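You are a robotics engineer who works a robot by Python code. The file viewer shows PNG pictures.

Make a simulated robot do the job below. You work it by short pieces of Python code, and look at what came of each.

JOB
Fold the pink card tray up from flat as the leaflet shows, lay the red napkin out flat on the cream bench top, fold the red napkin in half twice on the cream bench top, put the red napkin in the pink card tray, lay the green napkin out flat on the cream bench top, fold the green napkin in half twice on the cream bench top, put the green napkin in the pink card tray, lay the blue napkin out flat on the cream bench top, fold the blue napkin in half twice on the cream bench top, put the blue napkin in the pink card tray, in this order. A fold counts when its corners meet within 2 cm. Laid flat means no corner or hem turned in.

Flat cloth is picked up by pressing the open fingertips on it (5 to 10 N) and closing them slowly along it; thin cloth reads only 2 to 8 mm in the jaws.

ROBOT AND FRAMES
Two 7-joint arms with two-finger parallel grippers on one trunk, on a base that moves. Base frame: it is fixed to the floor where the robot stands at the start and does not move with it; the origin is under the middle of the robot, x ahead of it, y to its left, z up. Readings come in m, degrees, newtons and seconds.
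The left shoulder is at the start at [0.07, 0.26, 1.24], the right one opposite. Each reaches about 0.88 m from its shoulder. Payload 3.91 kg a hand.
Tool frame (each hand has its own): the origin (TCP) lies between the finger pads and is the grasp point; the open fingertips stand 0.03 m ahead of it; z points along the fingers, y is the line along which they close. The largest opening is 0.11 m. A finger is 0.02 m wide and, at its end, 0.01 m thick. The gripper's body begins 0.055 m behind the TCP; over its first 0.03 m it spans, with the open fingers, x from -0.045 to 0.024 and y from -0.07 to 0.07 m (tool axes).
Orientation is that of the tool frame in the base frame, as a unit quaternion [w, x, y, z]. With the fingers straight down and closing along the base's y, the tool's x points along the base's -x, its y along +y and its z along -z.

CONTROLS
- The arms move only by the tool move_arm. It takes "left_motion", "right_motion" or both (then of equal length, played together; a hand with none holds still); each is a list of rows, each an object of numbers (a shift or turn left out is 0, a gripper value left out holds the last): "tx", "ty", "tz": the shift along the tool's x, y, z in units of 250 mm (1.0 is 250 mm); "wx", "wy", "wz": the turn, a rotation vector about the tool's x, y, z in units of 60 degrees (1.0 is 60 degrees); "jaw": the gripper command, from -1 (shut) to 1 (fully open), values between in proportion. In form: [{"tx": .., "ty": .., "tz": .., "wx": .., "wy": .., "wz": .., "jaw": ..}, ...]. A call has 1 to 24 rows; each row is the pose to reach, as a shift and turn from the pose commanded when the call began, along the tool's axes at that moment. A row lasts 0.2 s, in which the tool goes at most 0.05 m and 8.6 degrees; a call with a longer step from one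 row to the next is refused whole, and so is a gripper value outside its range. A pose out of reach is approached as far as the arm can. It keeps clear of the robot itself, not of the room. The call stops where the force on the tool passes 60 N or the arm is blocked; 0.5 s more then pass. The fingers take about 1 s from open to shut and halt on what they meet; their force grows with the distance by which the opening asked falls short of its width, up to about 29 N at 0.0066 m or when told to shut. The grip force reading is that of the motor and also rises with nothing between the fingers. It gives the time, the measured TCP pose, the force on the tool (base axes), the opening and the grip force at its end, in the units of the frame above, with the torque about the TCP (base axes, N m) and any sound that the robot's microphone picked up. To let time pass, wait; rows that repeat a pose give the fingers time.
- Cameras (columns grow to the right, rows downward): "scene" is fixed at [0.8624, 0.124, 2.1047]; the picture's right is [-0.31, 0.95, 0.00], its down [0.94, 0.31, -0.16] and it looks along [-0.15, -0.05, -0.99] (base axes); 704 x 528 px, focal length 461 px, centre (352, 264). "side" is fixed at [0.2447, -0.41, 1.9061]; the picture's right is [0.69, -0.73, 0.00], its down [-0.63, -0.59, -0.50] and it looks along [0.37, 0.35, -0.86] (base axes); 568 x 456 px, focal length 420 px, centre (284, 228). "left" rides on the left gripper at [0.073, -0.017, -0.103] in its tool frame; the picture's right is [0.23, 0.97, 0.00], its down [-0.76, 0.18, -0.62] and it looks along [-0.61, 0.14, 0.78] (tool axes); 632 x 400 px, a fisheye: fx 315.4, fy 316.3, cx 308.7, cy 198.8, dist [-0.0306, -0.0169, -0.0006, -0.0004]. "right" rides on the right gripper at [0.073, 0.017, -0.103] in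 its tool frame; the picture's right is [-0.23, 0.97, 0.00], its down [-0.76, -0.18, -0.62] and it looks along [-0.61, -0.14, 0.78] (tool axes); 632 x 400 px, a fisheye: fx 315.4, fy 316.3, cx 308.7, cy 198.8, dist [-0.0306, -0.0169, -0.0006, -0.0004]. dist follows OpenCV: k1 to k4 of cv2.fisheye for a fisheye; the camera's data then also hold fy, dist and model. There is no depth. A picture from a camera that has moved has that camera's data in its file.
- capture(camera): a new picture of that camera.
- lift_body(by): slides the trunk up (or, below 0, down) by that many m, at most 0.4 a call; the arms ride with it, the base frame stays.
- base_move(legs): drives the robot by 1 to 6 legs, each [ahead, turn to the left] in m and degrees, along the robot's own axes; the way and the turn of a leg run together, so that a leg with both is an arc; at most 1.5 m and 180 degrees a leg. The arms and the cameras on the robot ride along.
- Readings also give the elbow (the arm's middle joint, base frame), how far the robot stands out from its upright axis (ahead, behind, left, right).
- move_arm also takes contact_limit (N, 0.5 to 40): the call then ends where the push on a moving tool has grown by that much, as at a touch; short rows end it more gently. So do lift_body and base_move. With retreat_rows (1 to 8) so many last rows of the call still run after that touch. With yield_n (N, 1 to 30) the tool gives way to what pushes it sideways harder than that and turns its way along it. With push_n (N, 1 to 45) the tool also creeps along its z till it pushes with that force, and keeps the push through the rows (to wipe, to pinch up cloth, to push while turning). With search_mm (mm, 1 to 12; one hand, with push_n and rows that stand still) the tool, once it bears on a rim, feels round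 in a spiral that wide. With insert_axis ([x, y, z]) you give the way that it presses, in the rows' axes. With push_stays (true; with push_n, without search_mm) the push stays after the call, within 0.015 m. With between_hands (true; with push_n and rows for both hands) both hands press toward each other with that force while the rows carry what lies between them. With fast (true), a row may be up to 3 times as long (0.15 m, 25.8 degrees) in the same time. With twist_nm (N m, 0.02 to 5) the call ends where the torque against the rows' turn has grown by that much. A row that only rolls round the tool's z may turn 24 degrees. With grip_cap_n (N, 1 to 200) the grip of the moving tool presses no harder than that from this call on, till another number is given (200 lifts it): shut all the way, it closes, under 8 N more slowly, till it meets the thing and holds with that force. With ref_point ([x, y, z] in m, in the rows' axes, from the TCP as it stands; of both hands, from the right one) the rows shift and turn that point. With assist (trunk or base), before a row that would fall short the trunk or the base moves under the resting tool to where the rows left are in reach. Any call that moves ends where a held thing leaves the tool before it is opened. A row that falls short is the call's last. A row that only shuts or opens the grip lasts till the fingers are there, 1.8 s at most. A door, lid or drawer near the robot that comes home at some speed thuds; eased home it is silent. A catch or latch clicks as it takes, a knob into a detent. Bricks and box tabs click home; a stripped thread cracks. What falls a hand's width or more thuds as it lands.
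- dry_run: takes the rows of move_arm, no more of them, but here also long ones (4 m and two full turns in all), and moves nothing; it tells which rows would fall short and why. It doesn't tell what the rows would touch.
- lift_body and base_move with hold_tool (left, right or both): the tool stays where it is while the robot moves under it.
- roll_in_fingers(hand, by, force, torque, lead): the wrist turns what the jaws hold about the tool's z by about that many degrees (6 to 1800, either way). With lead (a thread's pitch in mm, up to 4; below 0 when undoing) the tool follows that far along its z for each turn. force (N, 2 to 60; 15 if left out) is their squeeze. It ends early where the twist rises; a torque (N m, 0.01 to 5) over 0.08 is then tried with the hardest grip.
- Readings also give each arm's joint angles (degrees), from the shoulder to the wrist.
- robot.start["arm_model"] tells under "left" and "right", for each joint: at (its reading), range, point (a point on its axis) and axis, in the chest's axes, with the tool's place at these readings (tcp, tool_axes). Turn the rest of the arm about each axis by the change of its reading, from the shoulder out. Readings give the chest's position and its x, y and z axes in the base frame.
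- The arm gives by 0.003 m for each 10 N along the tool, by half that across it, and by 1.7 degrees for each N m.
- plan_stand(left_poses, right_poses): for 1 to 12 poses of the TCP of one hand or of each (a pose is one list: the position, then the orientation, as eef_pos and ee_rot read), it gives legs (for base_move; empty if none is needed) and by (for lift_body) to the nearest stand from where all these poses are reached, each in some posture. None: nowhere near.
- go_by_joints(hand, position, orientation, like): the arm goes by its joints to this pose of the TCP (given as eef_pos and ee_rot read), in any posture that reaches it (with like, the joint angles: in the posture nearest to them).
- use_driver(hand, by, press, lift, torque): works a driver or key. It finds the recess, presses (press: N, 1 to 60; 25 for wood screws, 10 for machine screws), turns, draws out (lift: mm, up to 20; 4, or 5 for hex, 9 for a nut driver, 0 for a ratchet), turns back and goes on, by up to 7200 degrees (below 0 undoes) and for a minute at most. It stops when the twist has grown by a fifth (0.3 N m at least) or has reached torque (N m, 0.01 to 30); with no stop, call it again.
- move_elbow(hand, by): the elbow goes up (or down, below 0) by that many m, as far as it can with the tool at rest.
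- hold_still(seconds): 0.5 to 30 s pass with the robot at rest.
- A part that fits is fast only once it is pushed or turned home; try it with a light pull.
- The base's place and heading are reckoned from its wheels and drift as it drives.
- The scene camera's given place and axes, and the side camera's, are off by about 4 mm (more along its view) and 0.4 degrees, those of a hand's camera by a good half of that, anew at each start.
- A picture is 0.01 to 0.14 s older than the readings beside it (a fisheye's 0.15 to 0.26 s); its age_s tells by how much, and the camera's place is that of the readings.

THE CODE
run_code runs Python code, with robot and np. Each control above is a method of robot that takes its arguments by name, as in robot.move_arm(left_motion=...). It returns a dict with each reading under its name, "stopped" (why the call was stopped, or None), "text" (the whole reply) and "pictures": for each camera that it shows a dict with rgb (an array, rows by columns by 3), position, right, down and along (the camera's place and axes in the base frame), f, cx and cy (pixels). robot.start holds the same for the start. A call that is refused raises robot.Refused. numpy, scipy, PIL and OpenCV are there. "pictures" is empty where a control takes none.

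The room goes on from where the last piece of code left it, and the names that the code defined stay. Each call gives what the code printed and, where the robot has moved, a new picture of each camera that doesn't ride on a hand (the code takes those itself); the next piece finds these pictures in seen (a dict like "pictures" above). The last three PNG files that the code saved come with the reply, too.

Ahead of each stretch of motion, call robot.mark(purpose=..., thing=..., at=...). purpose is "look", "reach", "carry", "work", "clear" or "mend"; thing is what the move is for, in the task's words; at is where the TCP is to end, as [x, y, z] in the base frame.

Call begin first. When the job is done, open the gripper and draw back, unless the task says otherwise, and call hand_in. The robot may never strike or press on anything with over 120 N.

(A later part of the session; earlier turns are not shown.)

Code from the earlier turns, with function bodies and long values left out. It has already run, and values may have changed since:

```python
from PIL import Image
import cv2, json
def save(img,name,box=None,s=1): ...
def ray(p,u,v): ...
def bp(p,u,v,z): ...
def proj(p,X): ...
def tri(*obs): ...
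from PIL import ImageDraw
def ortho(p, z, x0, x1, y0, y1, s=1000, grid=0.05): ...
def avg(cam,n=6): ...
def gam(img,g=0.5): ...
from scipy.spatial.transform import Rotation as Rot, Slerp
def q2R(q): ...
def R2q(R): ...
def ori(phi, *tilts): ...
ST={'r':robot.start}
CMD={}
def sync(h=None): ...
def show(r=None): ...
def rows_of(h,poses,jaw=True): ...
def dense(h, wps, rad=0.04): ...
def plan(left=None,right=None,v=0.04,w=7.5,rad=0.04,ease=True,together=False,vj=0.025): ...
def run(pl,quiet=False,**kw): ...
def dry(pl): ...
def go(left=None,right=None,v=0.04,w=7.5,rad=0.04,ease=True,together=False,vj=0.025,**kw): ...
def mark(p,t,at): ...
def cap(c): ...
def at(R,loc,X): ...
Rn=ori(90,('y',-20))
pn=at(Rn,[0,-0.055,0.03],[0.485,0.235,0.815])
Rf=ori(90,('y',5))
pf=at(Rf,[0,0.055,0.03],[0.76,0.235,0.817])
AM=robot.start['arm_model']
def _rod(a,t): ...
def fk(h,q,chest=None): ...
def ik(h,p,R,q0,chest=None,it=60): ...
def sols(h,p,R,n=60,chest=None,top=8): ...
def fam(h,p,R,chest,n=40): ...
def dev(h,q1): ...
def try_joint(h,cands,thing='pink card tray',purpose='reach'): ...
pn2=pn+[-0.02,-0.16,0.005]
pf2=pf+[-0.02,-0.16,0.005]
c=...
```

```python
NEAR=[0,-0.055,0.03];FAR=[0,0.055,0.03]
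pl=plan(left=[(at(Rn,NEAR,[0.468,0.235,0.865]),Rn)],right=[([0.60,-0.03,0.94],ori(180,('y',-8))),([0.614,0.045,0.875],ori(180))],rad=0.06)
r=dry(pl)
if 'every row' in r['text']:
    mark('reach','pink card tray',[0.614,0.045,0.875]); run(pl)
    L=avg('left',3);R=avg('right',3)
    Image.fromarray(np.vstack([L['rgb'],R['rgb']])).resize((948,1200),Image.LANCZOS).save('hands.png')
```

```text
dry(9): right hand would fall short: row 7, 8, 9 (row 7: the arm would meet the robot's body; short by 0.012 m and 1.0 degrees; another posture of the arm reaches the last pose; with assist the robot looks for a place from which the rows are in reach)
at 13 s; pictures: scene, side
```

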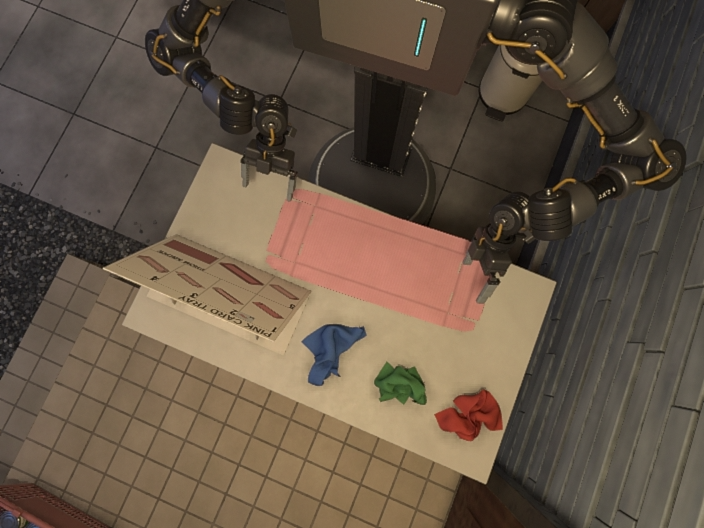

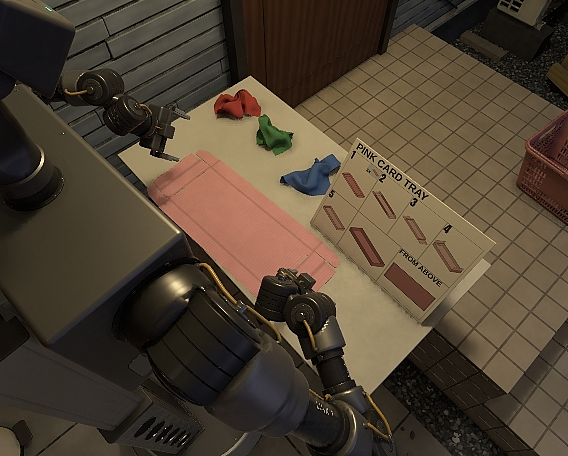

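```python
pl=plan(left=[(at(Rn,NEAR,[0.465,0.115,0.885]),Rn)],right=[([0.59,-0.075,0.915],ori(180,('y',-5)))])
r=dry(pl)
if 'every row' in r['text']:
    mark('reach','pink card tray',[0.61,0.05,0.915]); run(pl)
    if ST['r']['left_elbow'][1]<0.52:
        r=robot.base_move(legs=[[0,80],[0.125,0],[0,-80]]);ST['r']=r;sync();show();print(r['robot x, y, heading'])
    L=avg('left',3);R=avg('right',3)
    Image.fromarray(np.vstack([L['rgb'],R['rgb']])).resize((948,1200),Image.LANCZOS).save('hands.png')
```

```text
dry(9): every row is in reach
  >> left joints allow a turn about the tool's z of: [310.0, -30.0] | right joints allow a turn about the tool's z of: [170.0, -30.0]
t 15.3 stopped None {}
left [0.5046 0.1135 0.9299] z [ 0.336  0.    -0.942] phi 89.6 F [-0.5, 0.2, 0.6] w 0.11 g 0.1 
    q [72.3, -6.0, -137.8, 121.7, -75.9, -53.1, 137.1] el [0.6175, 0.2013, 1.2849]
right [ 0.5893 -0.0743  0.9175] z [ 0.084 -0.002 -0.996] phi -179.8 F [-0.9, -0.1, -0.4] w 0.1102 g 0.2 
    q [2.8, -2.1, -28.2, 103.6, -12.9, -103.2, 40.6] el [0.3148, -0.2306, 1.0454]
t 23.5 stopped None {}
left [0.5308 0.229  0.9309] z [ 0.336 -0.005 -0.942] phi 88.7 F [-0.2, -0.9, 0.2] w 0.11 g 0.0 
    q [72.3, -5.9, -137.7, 121.8, -76.1, -53.2, 137.2] el [0.6483, 0.3132, 1.2863]
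right [0.612  0.0393 0.9158] z [ 0.086 -0.003 -0.996] phi 179.2 F [-0.2, -0.5, 0.5] w 0.1102 g 0.1 
    q [2.6, -2.0, -28.1, 103.8, -12.9, -102.9, 40.4] el [0.3342, -0.1132, 1.0445]
[0.2231, 0.1198, -1.0]
at 24 s; pictures: scene, side, hands.png
```

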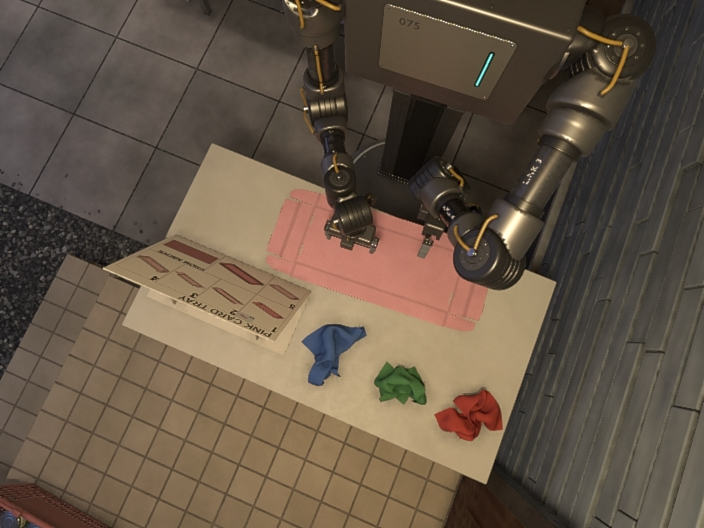

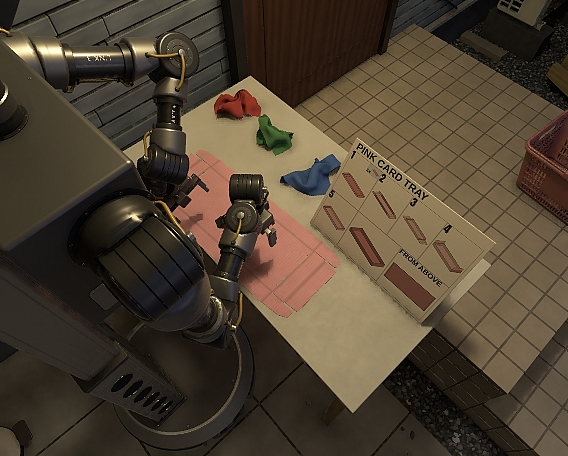

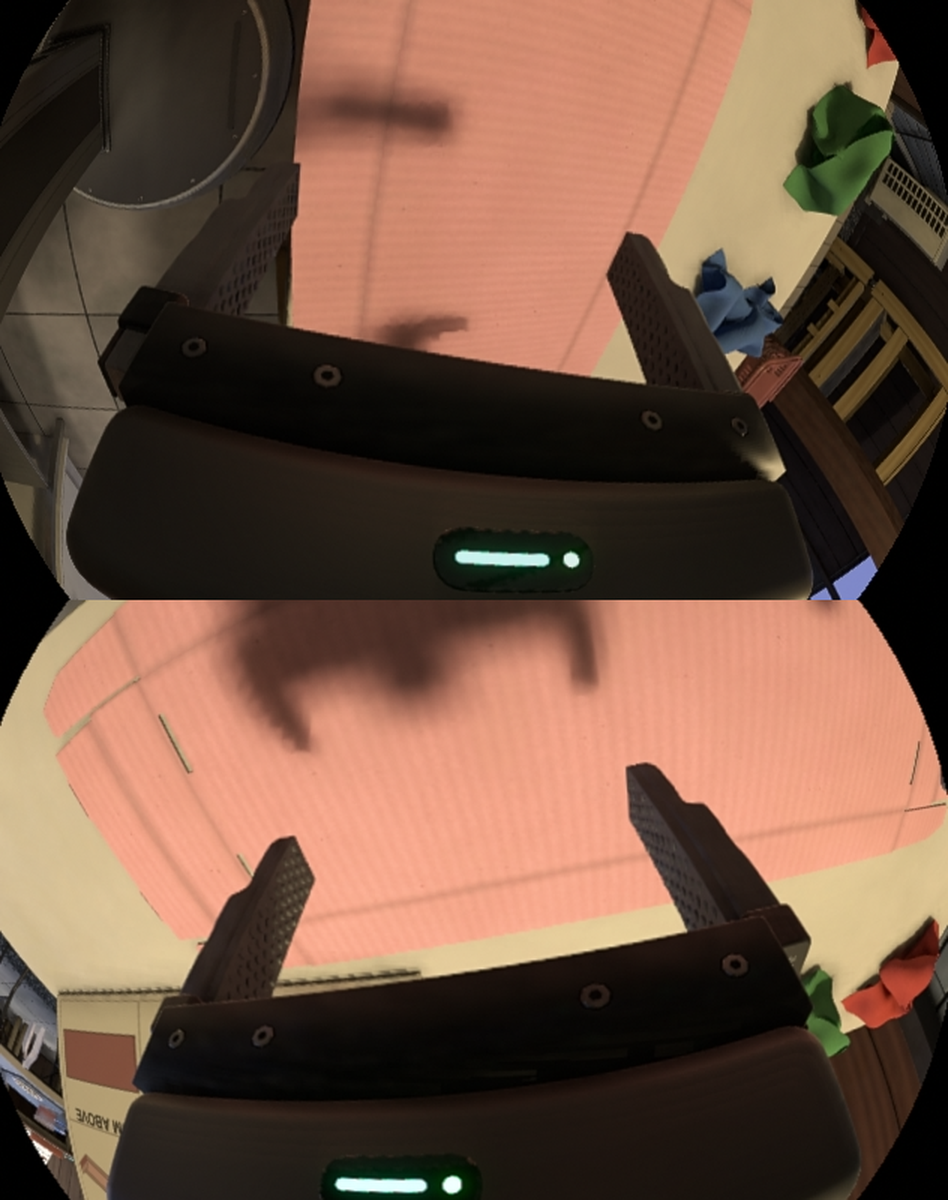

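```python
a=ortho(L,0.825,0.44,0.78,-0.25,0.5,1600);b=ortho(R,0.825,0.44,0.78,-0.25,0.5,1600)
Image.fromarray(np.vstack([np.array(a),np.array(b)])).save('o2.png')
def prof(p,z,A,B,wd,n=None):
    # brightness profile along A->B (xy), averaged sideways over wd
    A=np.array(A,float);B=np.array(B,float);l=np.linalg.norm(B-A);n=n or int(l/0.0005)+1
    d=(B-A)/l;nn=np.array([-d[1],d[0]])
    s=np.linspace(0,l,n);t=np.linspace(-wd/2,wd/2,21)
    XY=A+s[:,None,None]*d+t[None,:,None]*nn
    uv=proj(p,np.concatenate([XY,np.full(XY.shape[:2]+(1,),z)],-1)).astype(np.float32)
    return s,cv2.remap(p['rgb'],uv[...,0]-.5,uv[...,1]-.5,cv2.INTER_LINEAR).astype(float).mean(1)
for z in [0.82,0.825,0.83]:
    o=[]
    for p,y in [(L,0.2),(L,0.1),(R,0.03),(R,0.2)]:
        for x0 in [0.53,0.70]:
            s,c=prof(p,z,[x0-0.02,y],[x0+0.02,y],0.02); o.append(round(x0-0.02+s[np.argmin(c[:,0])],4))
    print(z,o)
```

```text
0.82 [np.float64(0.5335), np.float64(0.7045), np.float64(0.51), np.float64(0.7035), np.float64(0.51), np.float64(0.704), np.float64(0.51), np.float64(0.72)]
0.825 [np.float64(0.532), np.float64(0.699), np.float64(0.51), np.float64(0.698), np.float64(0.51), np.float64(0.6995), np.float64(0.51), np.float64(0.72)]
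0.83 [np.float64(0.531), np.float64(0.694), np.float64(0.51), np.float64(0.6925), np.float64(0.51), np.float64(0.695), np.float64(0.51), np.float64(0.72)]
at 24 s; pictures: o2.png
```

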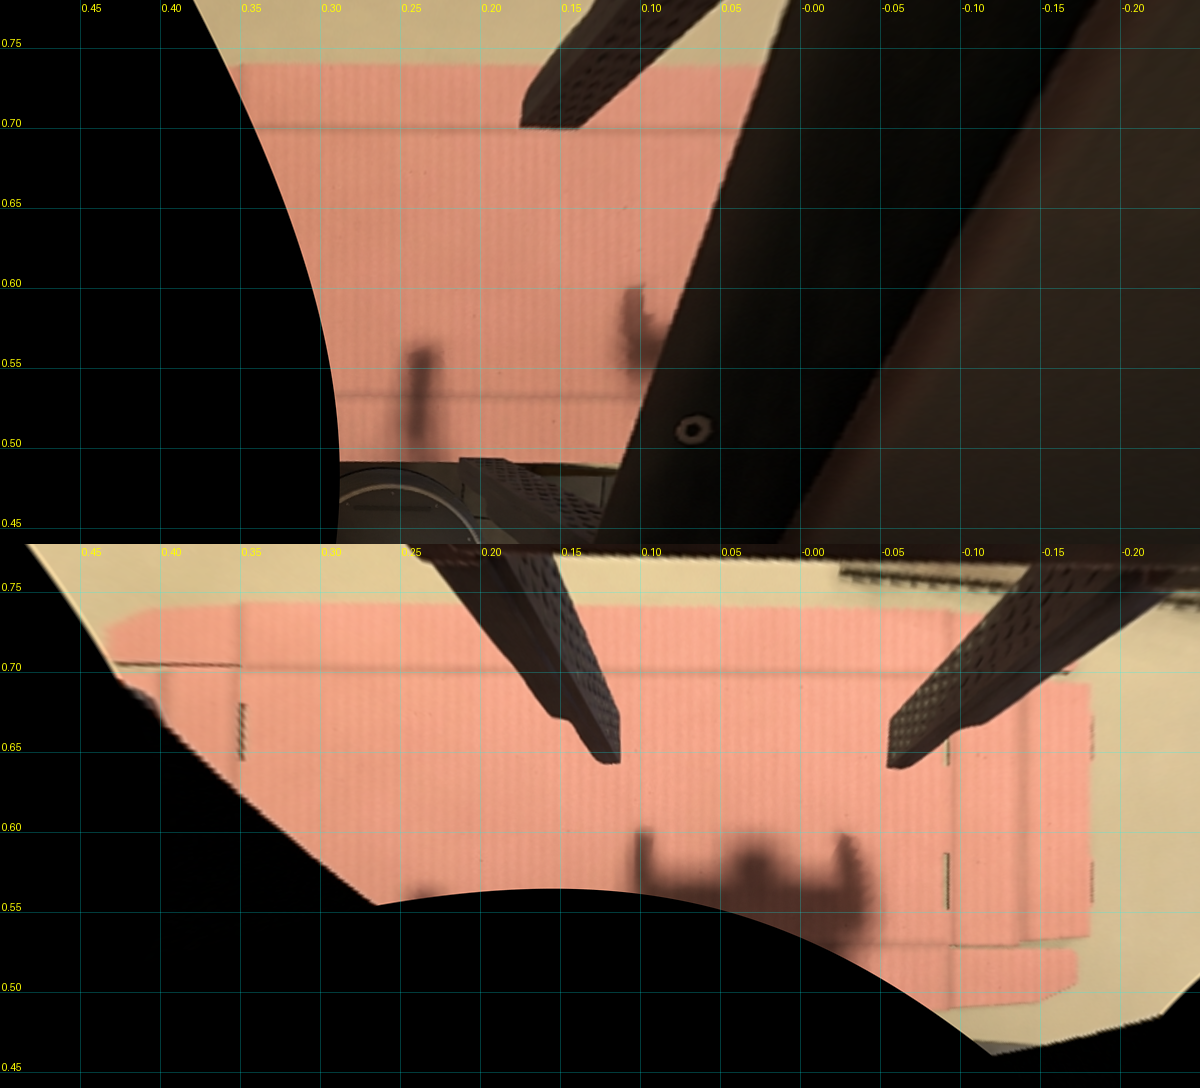

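```python
mark('reach','pink card tray',[0.618,0.055,0.85])
go(left=[(at(Rn,NEAR,[0.474,0.235,0.845]),Rn),(at(Rn,NEAR,[0.483,0.235,0.826]),)],right=[([0.618,0.055,0.885],ori(180)),([0.618,0.055,0.862],)],v=0.03,quiet=True)
r=go(right=[([0.618,0.055,0.835],)],v=0.003,ease=False,contact_limit=15)
L=avg('left',3);R=avg('right',3)
Image.fromarray(np.vstack([L['rgb'],R['rgb']])).resize((948,1200),Image.LANCZOS).save('hands.png')
```

```text
>> left joints allow a turn about the tool's z of: [300.0, -70.0] | right joints allow a turn about the tool's z of: [200.0, -100.0]
  >> right joints allow a turn about the tool's z of: [190.0, -270.0] | stopped in row 7 (right hand): the force on the tool changed by as much as was asked; the commanded pose now lies on the row's line, as far along as the tool got
t 26.9 stopped stopped in row 7 (right hand): the force on the tool changed by as much as was asked; the commanded pose now lies on the row's line, as far along as the tool got {}
left [0.5245 0.2349 0.8731] z [ 0.348 -0.003 -0.937] phi 89.9 F [0.1, -0.5, -0.9] w 0.11 g 0.1 
    q [64.0, -0.1, -137.5, 111.8, -66.5, -59.3, 120.6] el [0.6291, 0.3532, 1.2338]
right [0.6185 0.0557 0.8521] z [ 0.002 -0.    -1.   ] phi 179.7 F [-0.5, -0.2, 0.1] w 0.1102 g 0.1 
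    q [5.4, -3.9, -28.2, 88.0, -11.9, -94.5, 39.5] el [0.3514, -0.1004, 1.0479]
at 27 s; pictures: scene, side, hands.png
```

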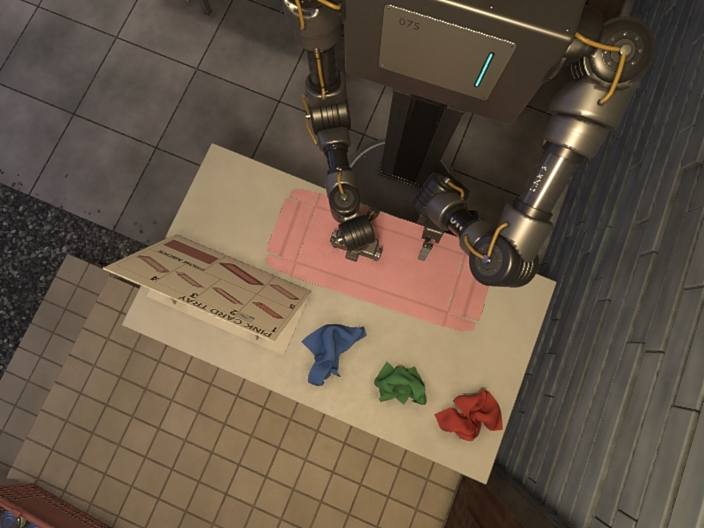

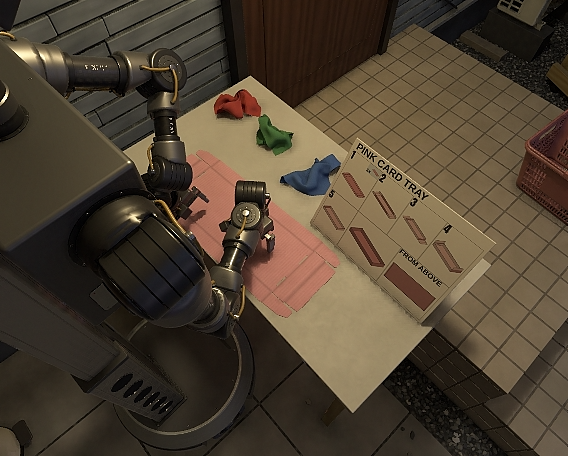

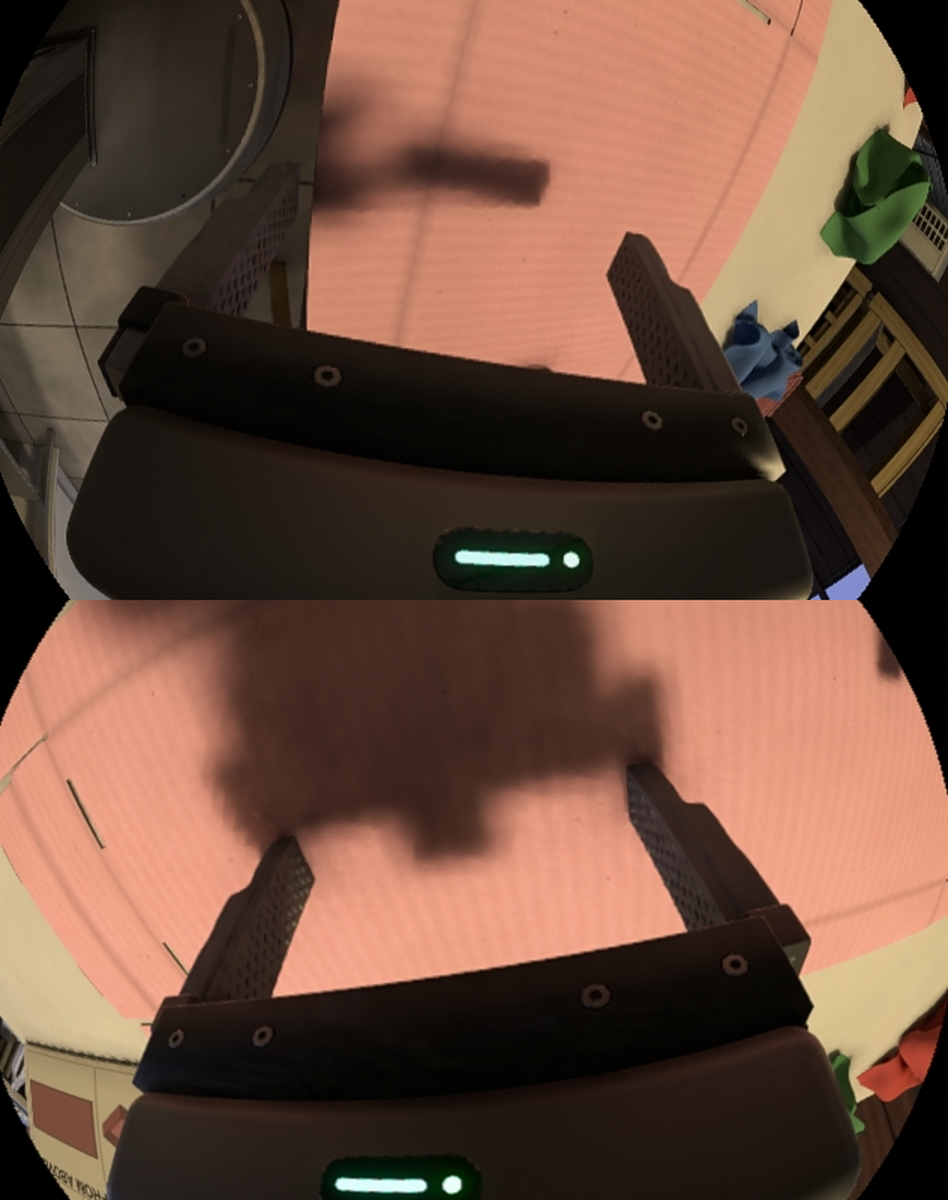

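```python
def press(h,n,rows=4,**kw):
    r=robot.move_arm(**{h+'_motion':[{'tz':0.0}]*rows},push_n=n,**kw);ST['r']=r;sync(h)
    ex=[l for l in r['text'].split('\n') if not l.startswith(('time','left_','right_','trunk tr','robot x','stands','chest','left joints','right joints'))]
    if ex: print('  >>',' | '.join(ex))
    return r
mark('work','pink card tray',[0.618,0.055,0.851])
press('right',18,push_stays=True);show()
L=avg('left',2)
for z in [0.82,0.822]:
    s,c=prof(L,z,[0.47,0.255],[0.55,0.255],0.008); g=np.diff(c[:,0]); print(z,'edge',0.47+s[np.argmax(g)])
    s,c=prof(L,z,[0.52,0.28],[0.55,0.28],0.008); print('crease',0.52+s[np.argmin(c[:,0])])
    s,c=prof(L,z,[0.68,0.28],[0.72,0.28],0.008); print('crease',0.68+s[np.argmin(c[:,0])])
    s,c=prof(L,z,[0.72,0.25],[0.77,0.25],0.008); print('edge',0.72+s[np.argmax(np.diff(c[:,1]-c[:,0]))])
def loc(h,l): return np.array(ST['r'][h+'_eef_pos'])+q2R(ST['r'][h+'_ee_rot']).apply(l)
print('near tip',loc('left',NEAR))
im=Image.fromarray(gam(L['rgb'],0.7)).resize((1264,800),Image.LANCZOS);d=ImageDraw.Draw(im)
for sx in [-.01,.01]:
    for sy in [-.055,.055,-.065,.065]:
        u,v=proj(L,loc('left',[sx,sy,.03]))*2;d.ellipse([u-2,v-2,u+2,v+2],fill='lime')
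im.save('h.png')
```

```text
t 27.9 stopped None {}
left [0.5245 0.2348 0.873 ] z [ 0.347 -0.005 -0.938] phi 89.8 F [0.4, 0.9, -0.5] w 0.11 g 0.1 
    q [64.0, -0.1, -137.6, 111.7, -66.4, -59.3, 120.4] el [0.6305, 0.3493, 1.2362]
right [0.6182 0.0554 0.8518] z [ 0.006 -0.    -1.   ] phi 179.9 F [-0.3, -0.9, 17.2] w 0.1099 g 0.1 
    q [5.4, -3.8, -28.4, 87.8, -11.8, -94.2, 39.6] el [0.3541, -0.1024, 1.0495]
0.82 edge 0.492
crease 0.534
crease 0.7043037974683545
edge 0.746
0.822 edge 0.4915
crease 0.5335000000000001
crease 0.7012658227848101
edge 0.7424999999999999
near tip [0.4833 0.2348 0.8258]
at 28 s; pictures: scene, side, h.png
```

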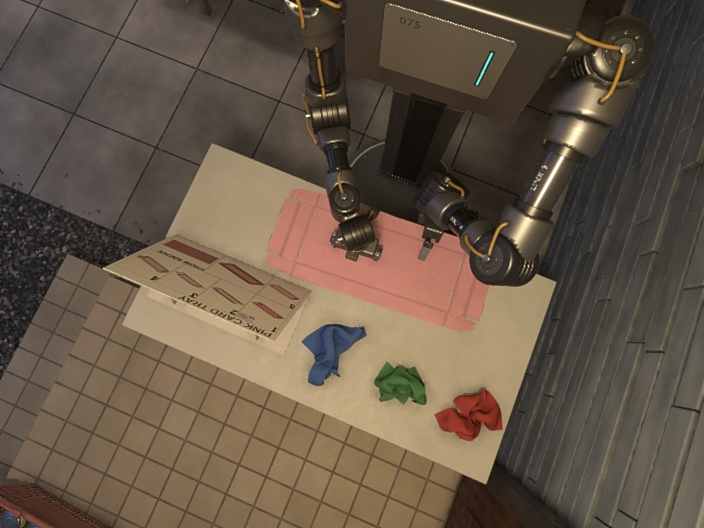

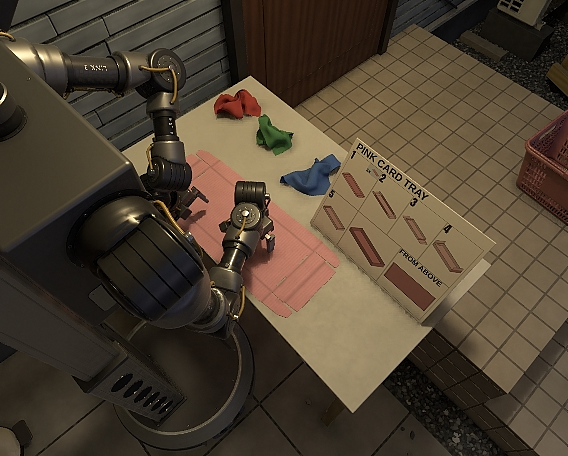

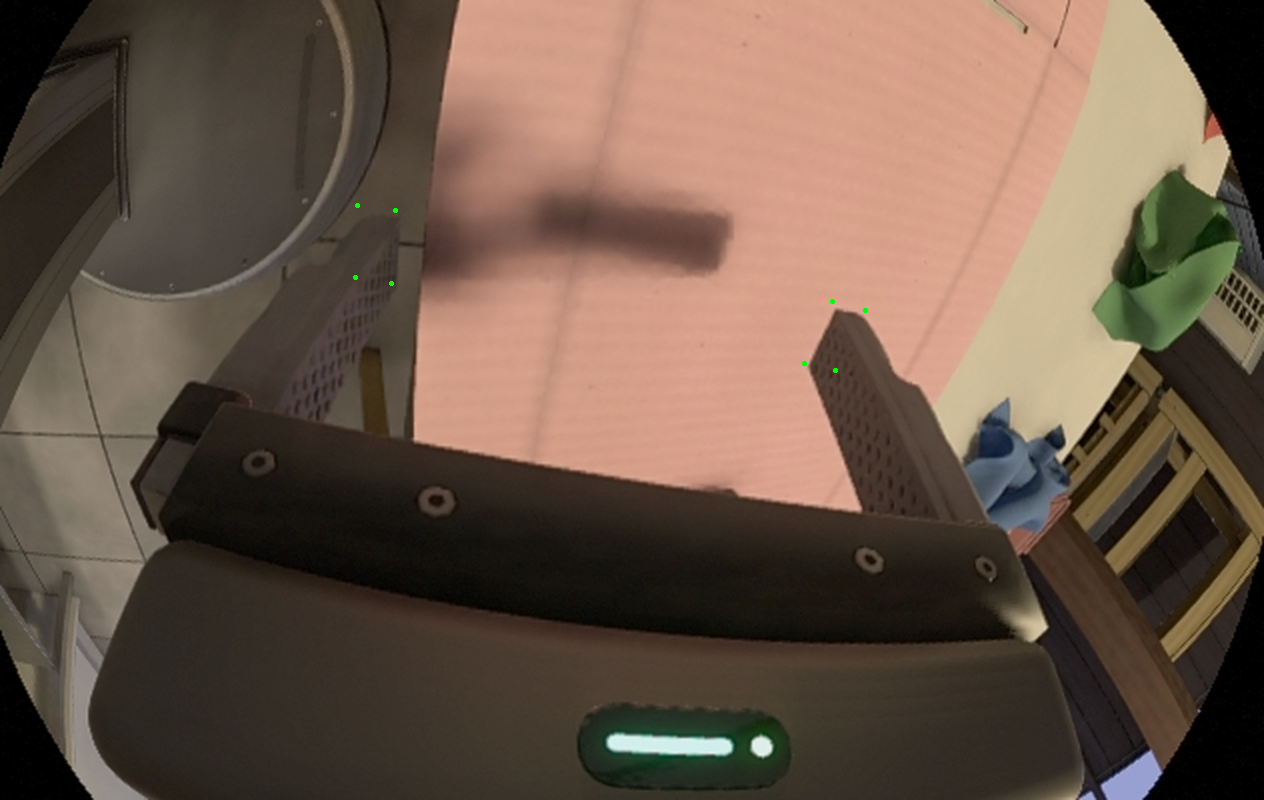

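```python
def quiet_text(r):
    return [l for l in r['text'].split('\n') if not l.startswith(('time','left_','right_','trunk tr','robot x','stands','chest','left joints','right joints'))]
def run(pl,quiet=False,hold=0,**kw):
    pl={h:list(pl[h])+[pl[h][-1]]*hold for h in pl}
    N=len(next(iter(pl.values()))); k=int(np.ceil(N/24)); n=int(np.ceil(N/k))
    for i in range(0,N,n):
        a={}
        for h in pl:
            seg=pl[h][i:i+n]
            a[h+'_motion']=rows_of(h,seg,jaw=any(abs(x[2]-CMD[h][2])>1e-6 for x in seg))
        r=robot.move_arm(**a,**kw); ST['r']=r
        for h in pl: CMD[h]=list(pl[h][i:i+n][-1])
        ex=quiet_text(r)
        if ex: print('  >>',' | '.join(ex))
        if r['stopped'] or 'push_n' in kw or 'yield_n' in kw:
            for h in pl: sync(h)
        if r['stopped']: break
    if not quiet: show()
    return r
def hands(name='hands.png',cams=('left','right'),g=0.8,s=1.5):
    global L,R
    ims=[]
    for c in cams:
        p=avg(c,2); ims.append(gam(p['rgb'],g))
        if c=='left': L=p
        else: R=p
    im=Image.fromarray(np.vstack(ims)); im.resize((int(im.width*s),int(im.height*s)),Image.LANCZOS).save(name)
mark('reach','pink card tray',at(Rn,NEAR,[0.4945,0.235,0.813]))
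go(left=[(at(Rn,NEAR,[0.488,0.235,0.813]),),(at(Rn,NEAR,[0.4942,0.235,0.813]),)],v=0.006,rad=0.003)
print(loc('left',NEAR))
```

```text
t 29.1 stopped None {}
left [0.5333 0.2332 0.8607] z [ 0.343 -0.004 -0.94 ] phi 89.7 F [-3.1, 0.2, 0.2] w 0.11 g 0.1 
    q [59.6, 6.8, -129.9, 108.0, -63.4, -61.0, 105.8] el [0.6154, 0.3956, 1.2147]
right [0.6182 0.0554 0.8518] z [ 0.006 -0.    -1.   ] phi 179.9 F [0.3, -2.9, 15.6] w 0.1099 g 0.0 
    q [5.5, -3.8, -28.4, 87.6, -11.8, -94.0, 39.6] el [0.3541, -0.1024, 1.0495]
[0.4919 0.2333 0.8137]
at 29 s; pictures: scene, side
```

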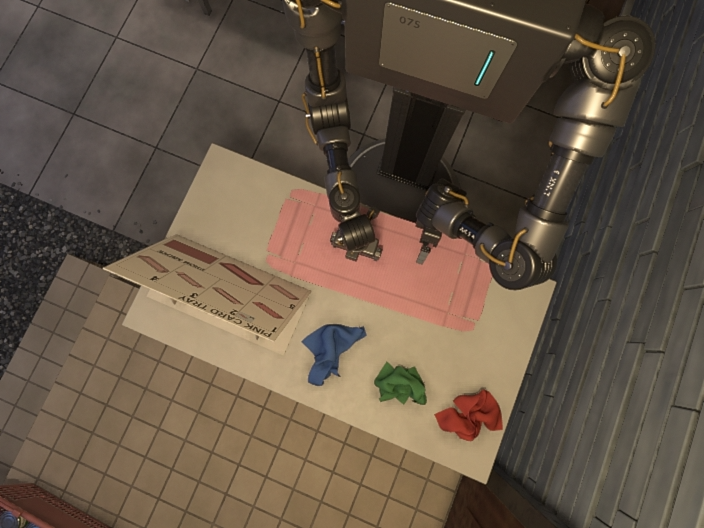

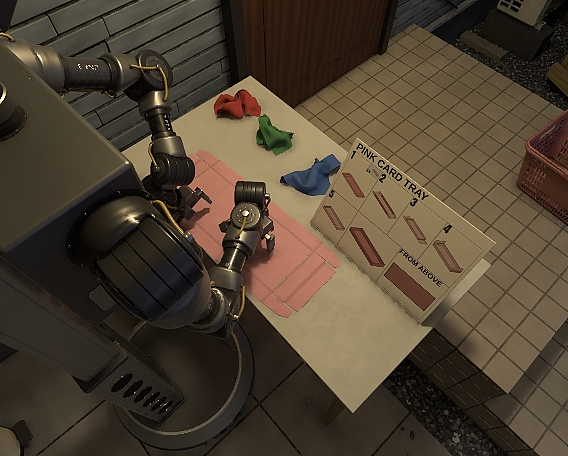

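```python
ZC=0.8215;TH=0.002
def edge(hx,sg,Lw,th):
    # outer lower corner of a flap with hinge at (hx,ZC); sg=-1: flap lies toward -axis
    t=np.radians(th); return np.array([hx+sg*(Lw*np.cos(t)+TH*np.sin(t)),ZC+Lw*np.sin(t)-TH*np.cos(t)])
e0=edge(0.5335,-1,0.042,0); off=np.array([0.4942,0.813])-e0
wp=[]
for th in [10,20,30,40,50]:
    e=edge(0.5335,-1,0.042,th)+off+[0.0005*th/25,0]
    wp.append((at(Rn,NEAR,[e[0],0.235,e[1]]),))
mark('work','pink card tray',wp[-1][0])
go(left=wp,v=0.006,rad=0.003,hold=2)
print(loc('left',NEAR));hands()
```

```text
t 31.9 stopped None {}
left [0.5509 0.2339 0.894 ] z [ 0.349 -0.005 -0.937] phi 89.8 F [0.1, -0.7, 0.0] w 0.11 g 0.0 
    q [62.4, 7.6, -125.5, 112.6, -73.2, -59.2, 112.6] el [0.6229, 0.3984, 1.2315]
right [0.6205 0.0565 0.851 ] z [ 0.01   0.002 -1.   ] phi 179.5 F [0.7, 1.2, 17.4] w 0.11 g 0.0 
    q [5.6, -3.8, -28.5, 87.5, -11.7, -93.9, 39.8] el [0.3521, -0.104, 1.0479]
[0.5098 0.2339 0.8467]
at 32 s; pictures: scene, side, hands.png
```

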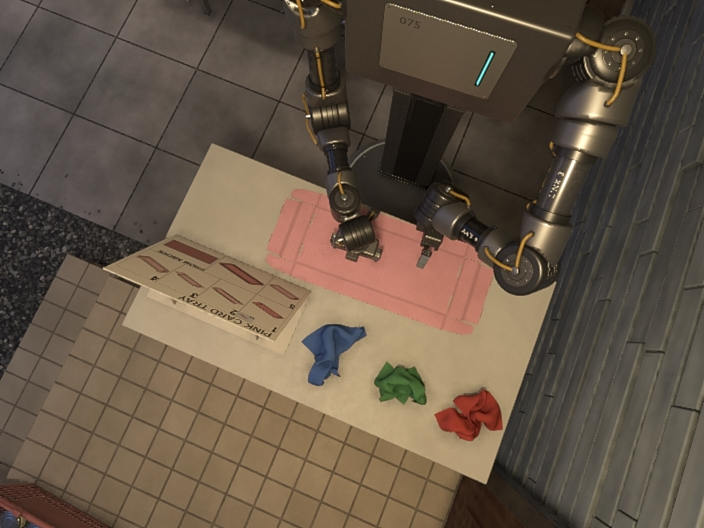

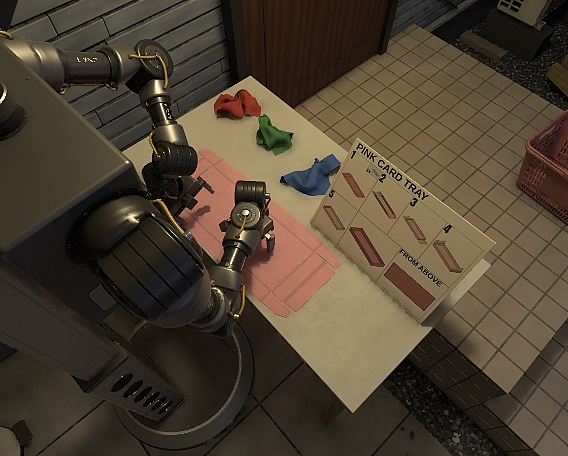

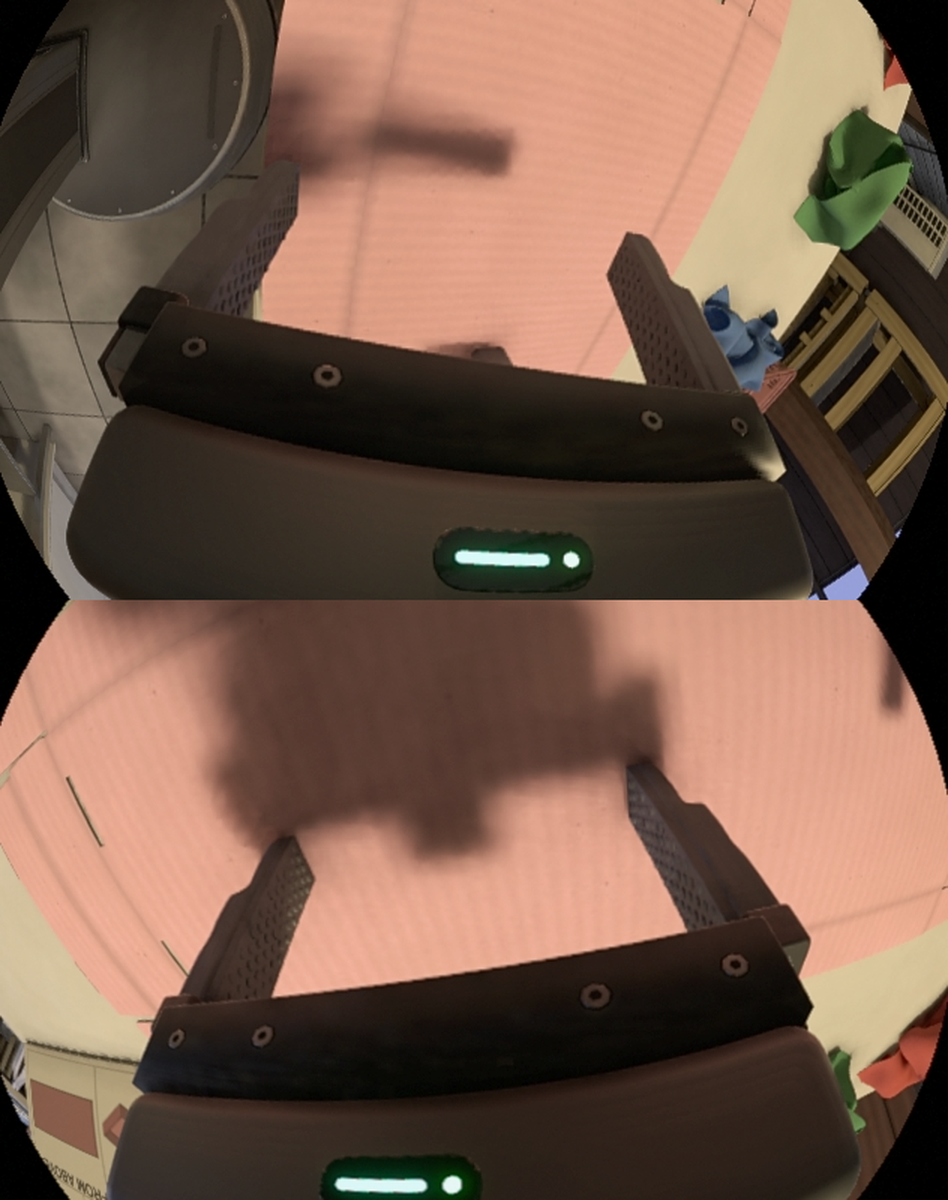

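```python
a=ortho(L,0.821,0.44,0.78,-0.25,0.5,1600);b=ortho(R,0.821,0.44,0.78,-0.25,0.5,1600)
Image.fromarray(np.vstack([np.array(a),np.array(b)])).save('o2.png')
D=avg('side');S=avg('scene')
a=ortho(D,0.817,0.44,0.78,-0.25,0.5,1600);b=ortho(S,0.817,0.44,0.78,-0.25,0.5,1600)
Image.fromarray(np.vstack([np.array(a),np.array(b)])).save('o1.png')
print(L['position'])
for y in [0.26,0.3]:
    s,c=prof(L,0.821,[0.47,y],[0.52,y],0.008); print('edge',0.47+s[np.argmax(np.diff(c[:,0]))])
    s,c=prof(L,0.821,[0.525,y],[0.55,y],0.008); print('crease',0.525+s[np.argmin(c[:,0])])
```

```text
[0.4996 0.3064 0.9846]
edge 0.4995
crease 0.5415000000000001
edge 0.47
crease 0.525
at 32 s; pictures: o2.png, o1.png
```

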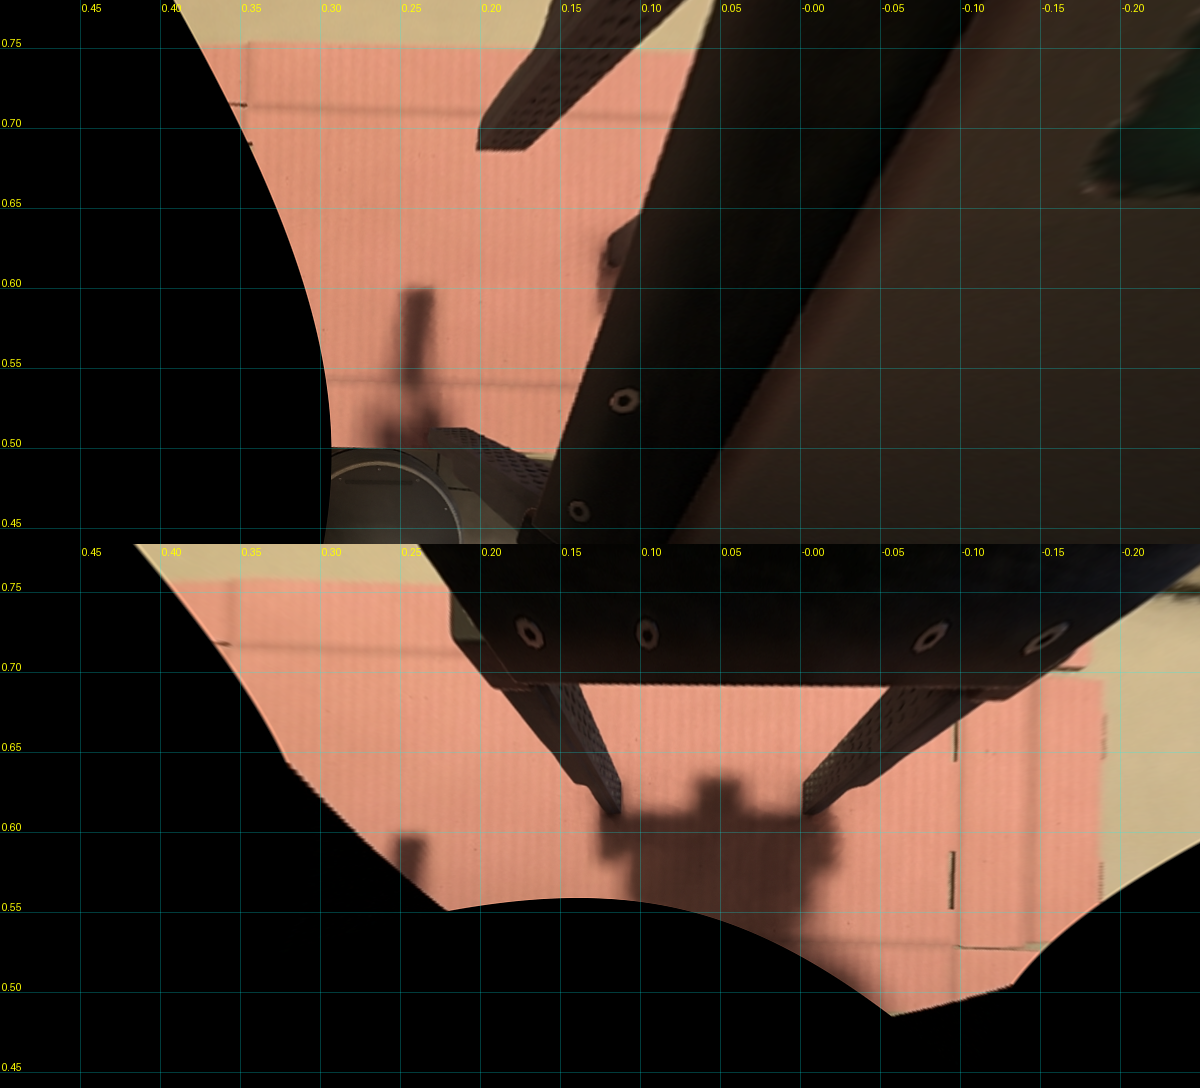

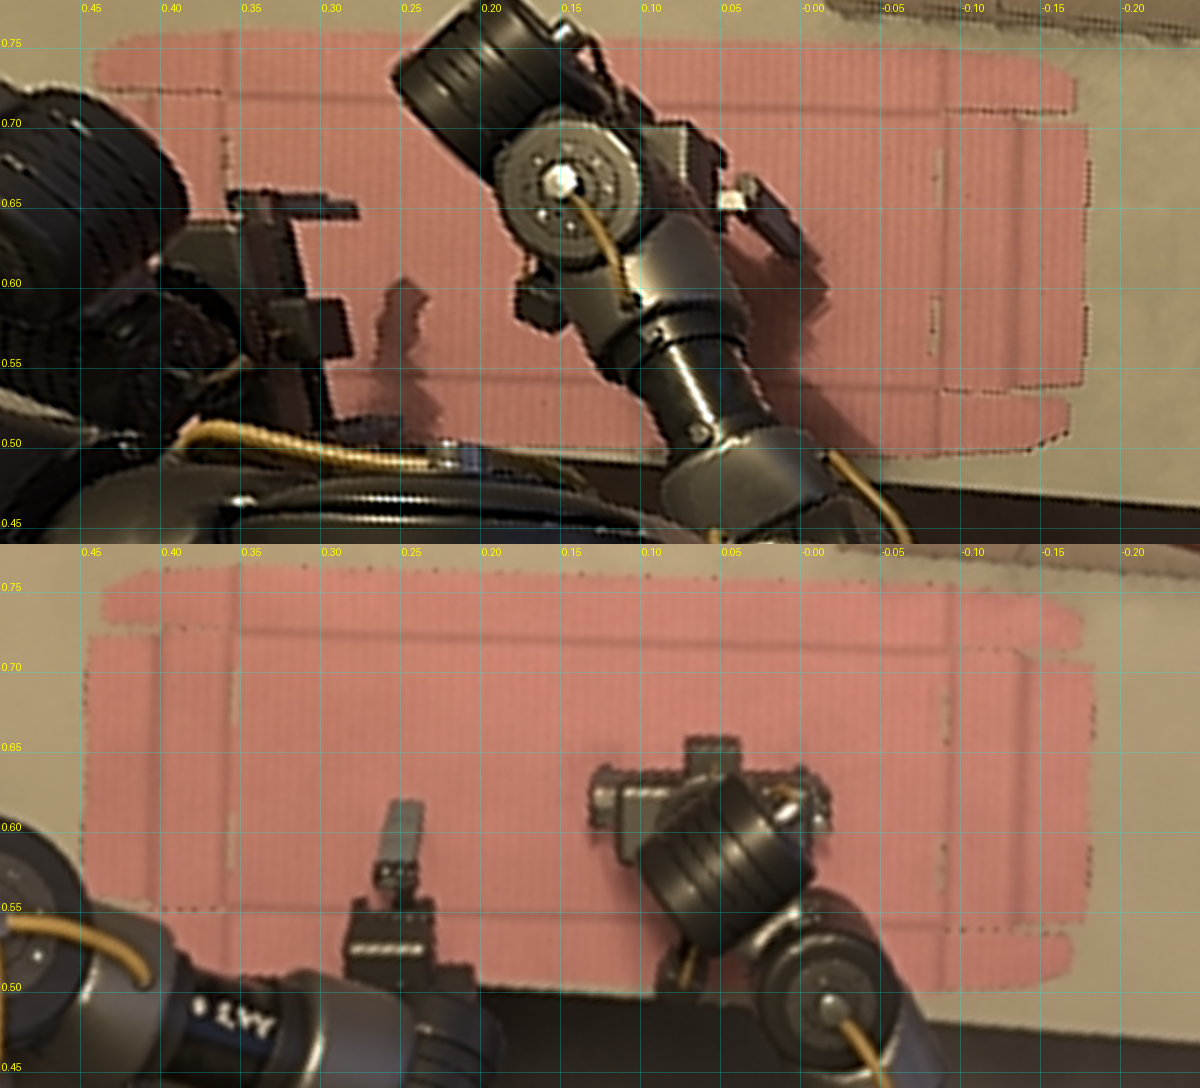

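```python
R40=ori(90,('y',-40))
pl=plan(left=[(at(ori(90,('y',-30)),NEAR,[0.47,0.225,0.845]),ori(90,('y',-30))),(at(R40,NEAR,[0.452,0.22,0.803]),R40)],v=0.03,rad=0.02)
r=dry(pl)
if 'every row' in r['text']:
    mark('mend','pink card tray',pl['left'][-1][0]); run(pl,quiet=True)
    sync('right'); p=CMD['right'][0]+[-0.027,0,0]
    mark('mend','pink card tray',p)
    go(right=[(p,)],v=0.01,push_n=12,push_stays=True)
    hands()
    for y in [0.25]:
        s,c=prof(L,0.821,[0.455,y],[0.52,y],0.008); print('edge',0.455+s[np.argmax(np.diff(c[:,0]))])
    a=ortho(L,0.821,0.44,0.78,-0.25,0.5,1600);b=ortho(R,0.821,0.44,0.78,-0.25,0.5,1600)
    Image.fromarray(np.vstack([np.array(a),np.array(b)])).save('o2.png')
```

```text
dry(5): left hand would fall short: row 2, 3, 4, 5 (row 2: joint 3, 5 at its end (1 is at the shoulder); short by 0.008 m and 2.0 degrees; another posture of the arm reaches the last pose; with assist the robot looks for a place from which the rows are in reach)
at 32 s; pictures: scene, side
```

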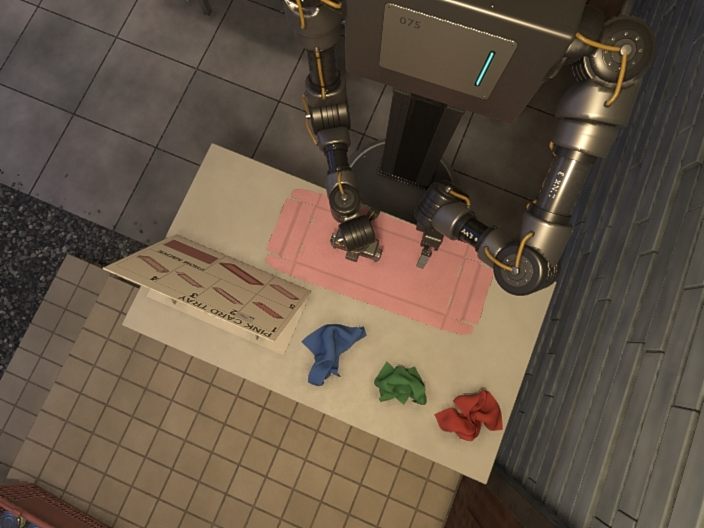

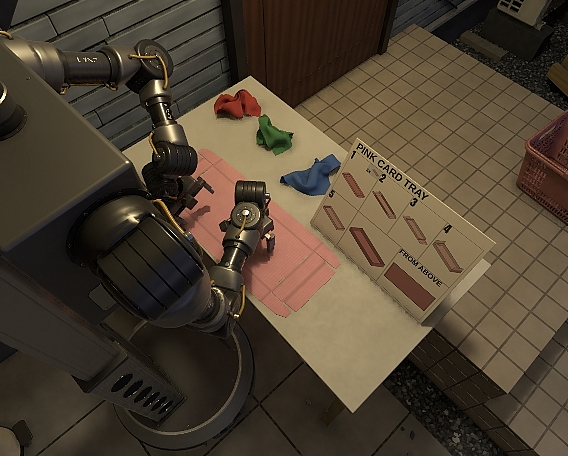

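```python
def swivel(h,p,Rr,q0,sg,n=400):
    q,ok=ik(h,p,Rr,q0); out=[q.copy()]; prev=None
    lo,hi=np.array(AM[h]['range']).T
    for k in range(n):
        pp,Rm,pts,axs=fk(h,q); J=np.vstack([np.cross(axs,pp-pts).T,0.2*axs.T]); nv=np.linalg.svd(J)[2][-1]
        if prev is None: nv=nv*np.sign(nv[0])*sg
        elif nv@prev<0: nv=-nv
        prev=nv; q=q+nv*2
        for _ in range(2):
            pp,Rm,pts,axs=fk(h,q); J=np.vstack([np.cross(axs,pp-pts).T,0.2*axs.T])
            e=np.r_[p-pp,0.2*Rot.from_matrix(Rr.as_matrix()@Rm.T).as_rotvec()]; q=q+np.degrees(np.linalg.pinv(J)@e)
        out.append(q.copy())
        if fk(h,q)[2][3][1]<ST['r']['chest position'][1]+0.2 and h=='left': break
    return np.array(out)
q0=ST['r']['left_joint angles']
for p,Rr in [(CMD['left'][0],CMD['left'][1]),(at(Rn,NEAR,[0.455,0.24,0.805]),Rn)]:
    Q=swivel('left',p,Rr,q0,-1,160)
    for q in Q[::14]: print(q.round(0),fk('left',q)[2][3].round(2))
    print()
```

```text
[  62.    8. -125.  112.  -72.  -59.  111.] [0.62 0.4  1.23]
[  51.   15. -107.  111.  -85.  -64.  104.] [0.58 0.44 1.18]
[ 38.  17. -88. 109. -98. -71.  97.] [0.53 0.46 1.13]
[  27.   15.  -70.  107. -115.  -77.   96.] [0.47 0.45 1.1 ]
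[  21.   10.  -61.  104. -136.  -82.  108.] [0.44 0.42 1.08]
[  19.    7.  -62.  102. -155.  -84.  128.] [0.44 0.4  1.07]
[  19.    5.  -65.  101. -173.  -84.  149.] [0.43 0.38 1.07]
[  17.    5.  -69.  101. -190.  -84.  170.] [0.42 0.38 1.06]
[  15.    5.  -73.  102. -208.  -83.  191.] [0.4  0.38 1.06]
[  11.    7.  -72.  104. -228.  -81.  210.] [0.38 0.39 1.05]
[   3.    5.  -62.  107. -249.  -76.  220.] [0.33 0.39 1.04]
[  -7.   -3.  -45.  110. -265.  -69.  217.] [0.27 0.34 1.05]

[  55.    6. -130.  109.  -70.  -66.  113.] [0.59 0.39 1.19]
[  44.   15. -112.  108.  -76.  -72.   99.] [0.55 0.44 1.15]
[ 34.  21. -96. 108. -74. -78.  81.] [0.5  0.48 1.12]
[ 27.  25. -87. 110. -61. -81.  60.] [0.46 0.51 1.11]
[ 24.  28. -86. 111. -43. -82.  39.] [0.44 0.53 1.1 ]
[ 22.  30. -88. 112. -22. -82.  21.] [0.43 0.54 1.1 ]
[ 21.  30. -91. 112.  -1. -82.   3.] [0.42 0.54 1.1 ]
[ 20.  30. -95. 112.  20. -82. -15.] [0.41 0.54 1.1 ]
[ 18.  28. -97. 111.  41. -82. -33.] [0.4  0.53 1.09]
[ 15.  25. -96. 110.  60. -81. -53.] [0.38 0.51 1.08]
[  8.  22. -88. 108.  74. -78. -74.] [0.35 0.49 1.06]
[ -3.  17. -72. 108.  76. -73. -93.] [0.29 0.46 1.05]
at 32 s; pictures: none, as the robot has not moved
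```

```python
for y in [0.22,0.25,0.28]:
  for b in [30,35,40]:
    Rb=ori(90,('y',-b))
    pl=plan(left=[(at(Rn,NEAR,[0.47,y,0.84]),Rn),(at(Rn,NEAR,[0.452,y,0.805]),Rn),(at(Rb,NEAR,[0.452,y,0.803]),Rb),(at(Rb,NEAR,[0.485,y,0.803]),Rb),(at(Rb,NEAR,[0.505,y,0.852]),Rb),(at(Rb,NEAR,[0.535,y,0.845]),Rb)],v=0.015,w=4,rad=0.01)
    print(y,b,end=' ');dry(pl)
```

```text
0.22 30 dry(17): left hand would fall short: row 9, 13, 14 (row 9: joint 3, 5 at its end (1 is at the shoulder); short by 0.005 m and 3.0 degrees; another posture of the arm reaches the last pose; with assist the robot looks for a place from which the rows are in reach)
0.22 35 dry(18): left hand would fall short: row 8, 9, 10, 11, 12, 13, 14, 15, 16, 17, 18 (row 8: joint 3, 5 at its end (1 is at the shoulder); short by 0.003 m and 2.0 degrees; another posture of the arm reaches the last pose; with assist the robot looks for a place from which the rows are in reach)
0.22 40 dry(19): left hand would fall short: row 8, 9, 10, 11, 12, 13, 14, 15, 16, 17, 18, 19 (row 8: joint 3, 5 at its end (1 is at the shoulder); short by 0.003 m and 3.0 degrees; another posture of the arm reaches the last pose; with assist the robot looks for a place from which the rows are in reach)
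0.25 30 dry(17): left hand would fall short: row 9, 12, 13, 14 (row 9: joint 3, 5 at its end (1 is at the shoulder); short by 0.007 m and 4.0 degrees; another posture of the arm reaches the last pose; with assist the robot looks for a place from which the rows are in reach)
0.25 35 dry(18): left hand would fall short: row 8, 9, 10, 11, 12, 13, 14, 15, 16, 17, 18 (row 8: joint 3, 5 at its end (1 is at the shoulder); short by 0.003 m and 3.0 degrees; another posture of the arm reaches the last pose; with assist the robot looks for a place from which the rows are in reach)
0.25 40 dry(19): left hand would fall short: row 8, 9, 10, 11, 12, 13, 14, 15, 16, 17, 18, 19 (row 8: joint 3, 5 at its end (1 is at the shoulder); short by 0.003 m and 3.0 degrees; another posture of the arm reaches the last pose; with assist the robot looks for a place from which the rows are in reach)
0.28 30 dry(18): every row is in reach
0.28 35 dry(19): every row is in reach
0.28 40 dry(21): every row is in reach
at 32 s; pictures: scene, side
```

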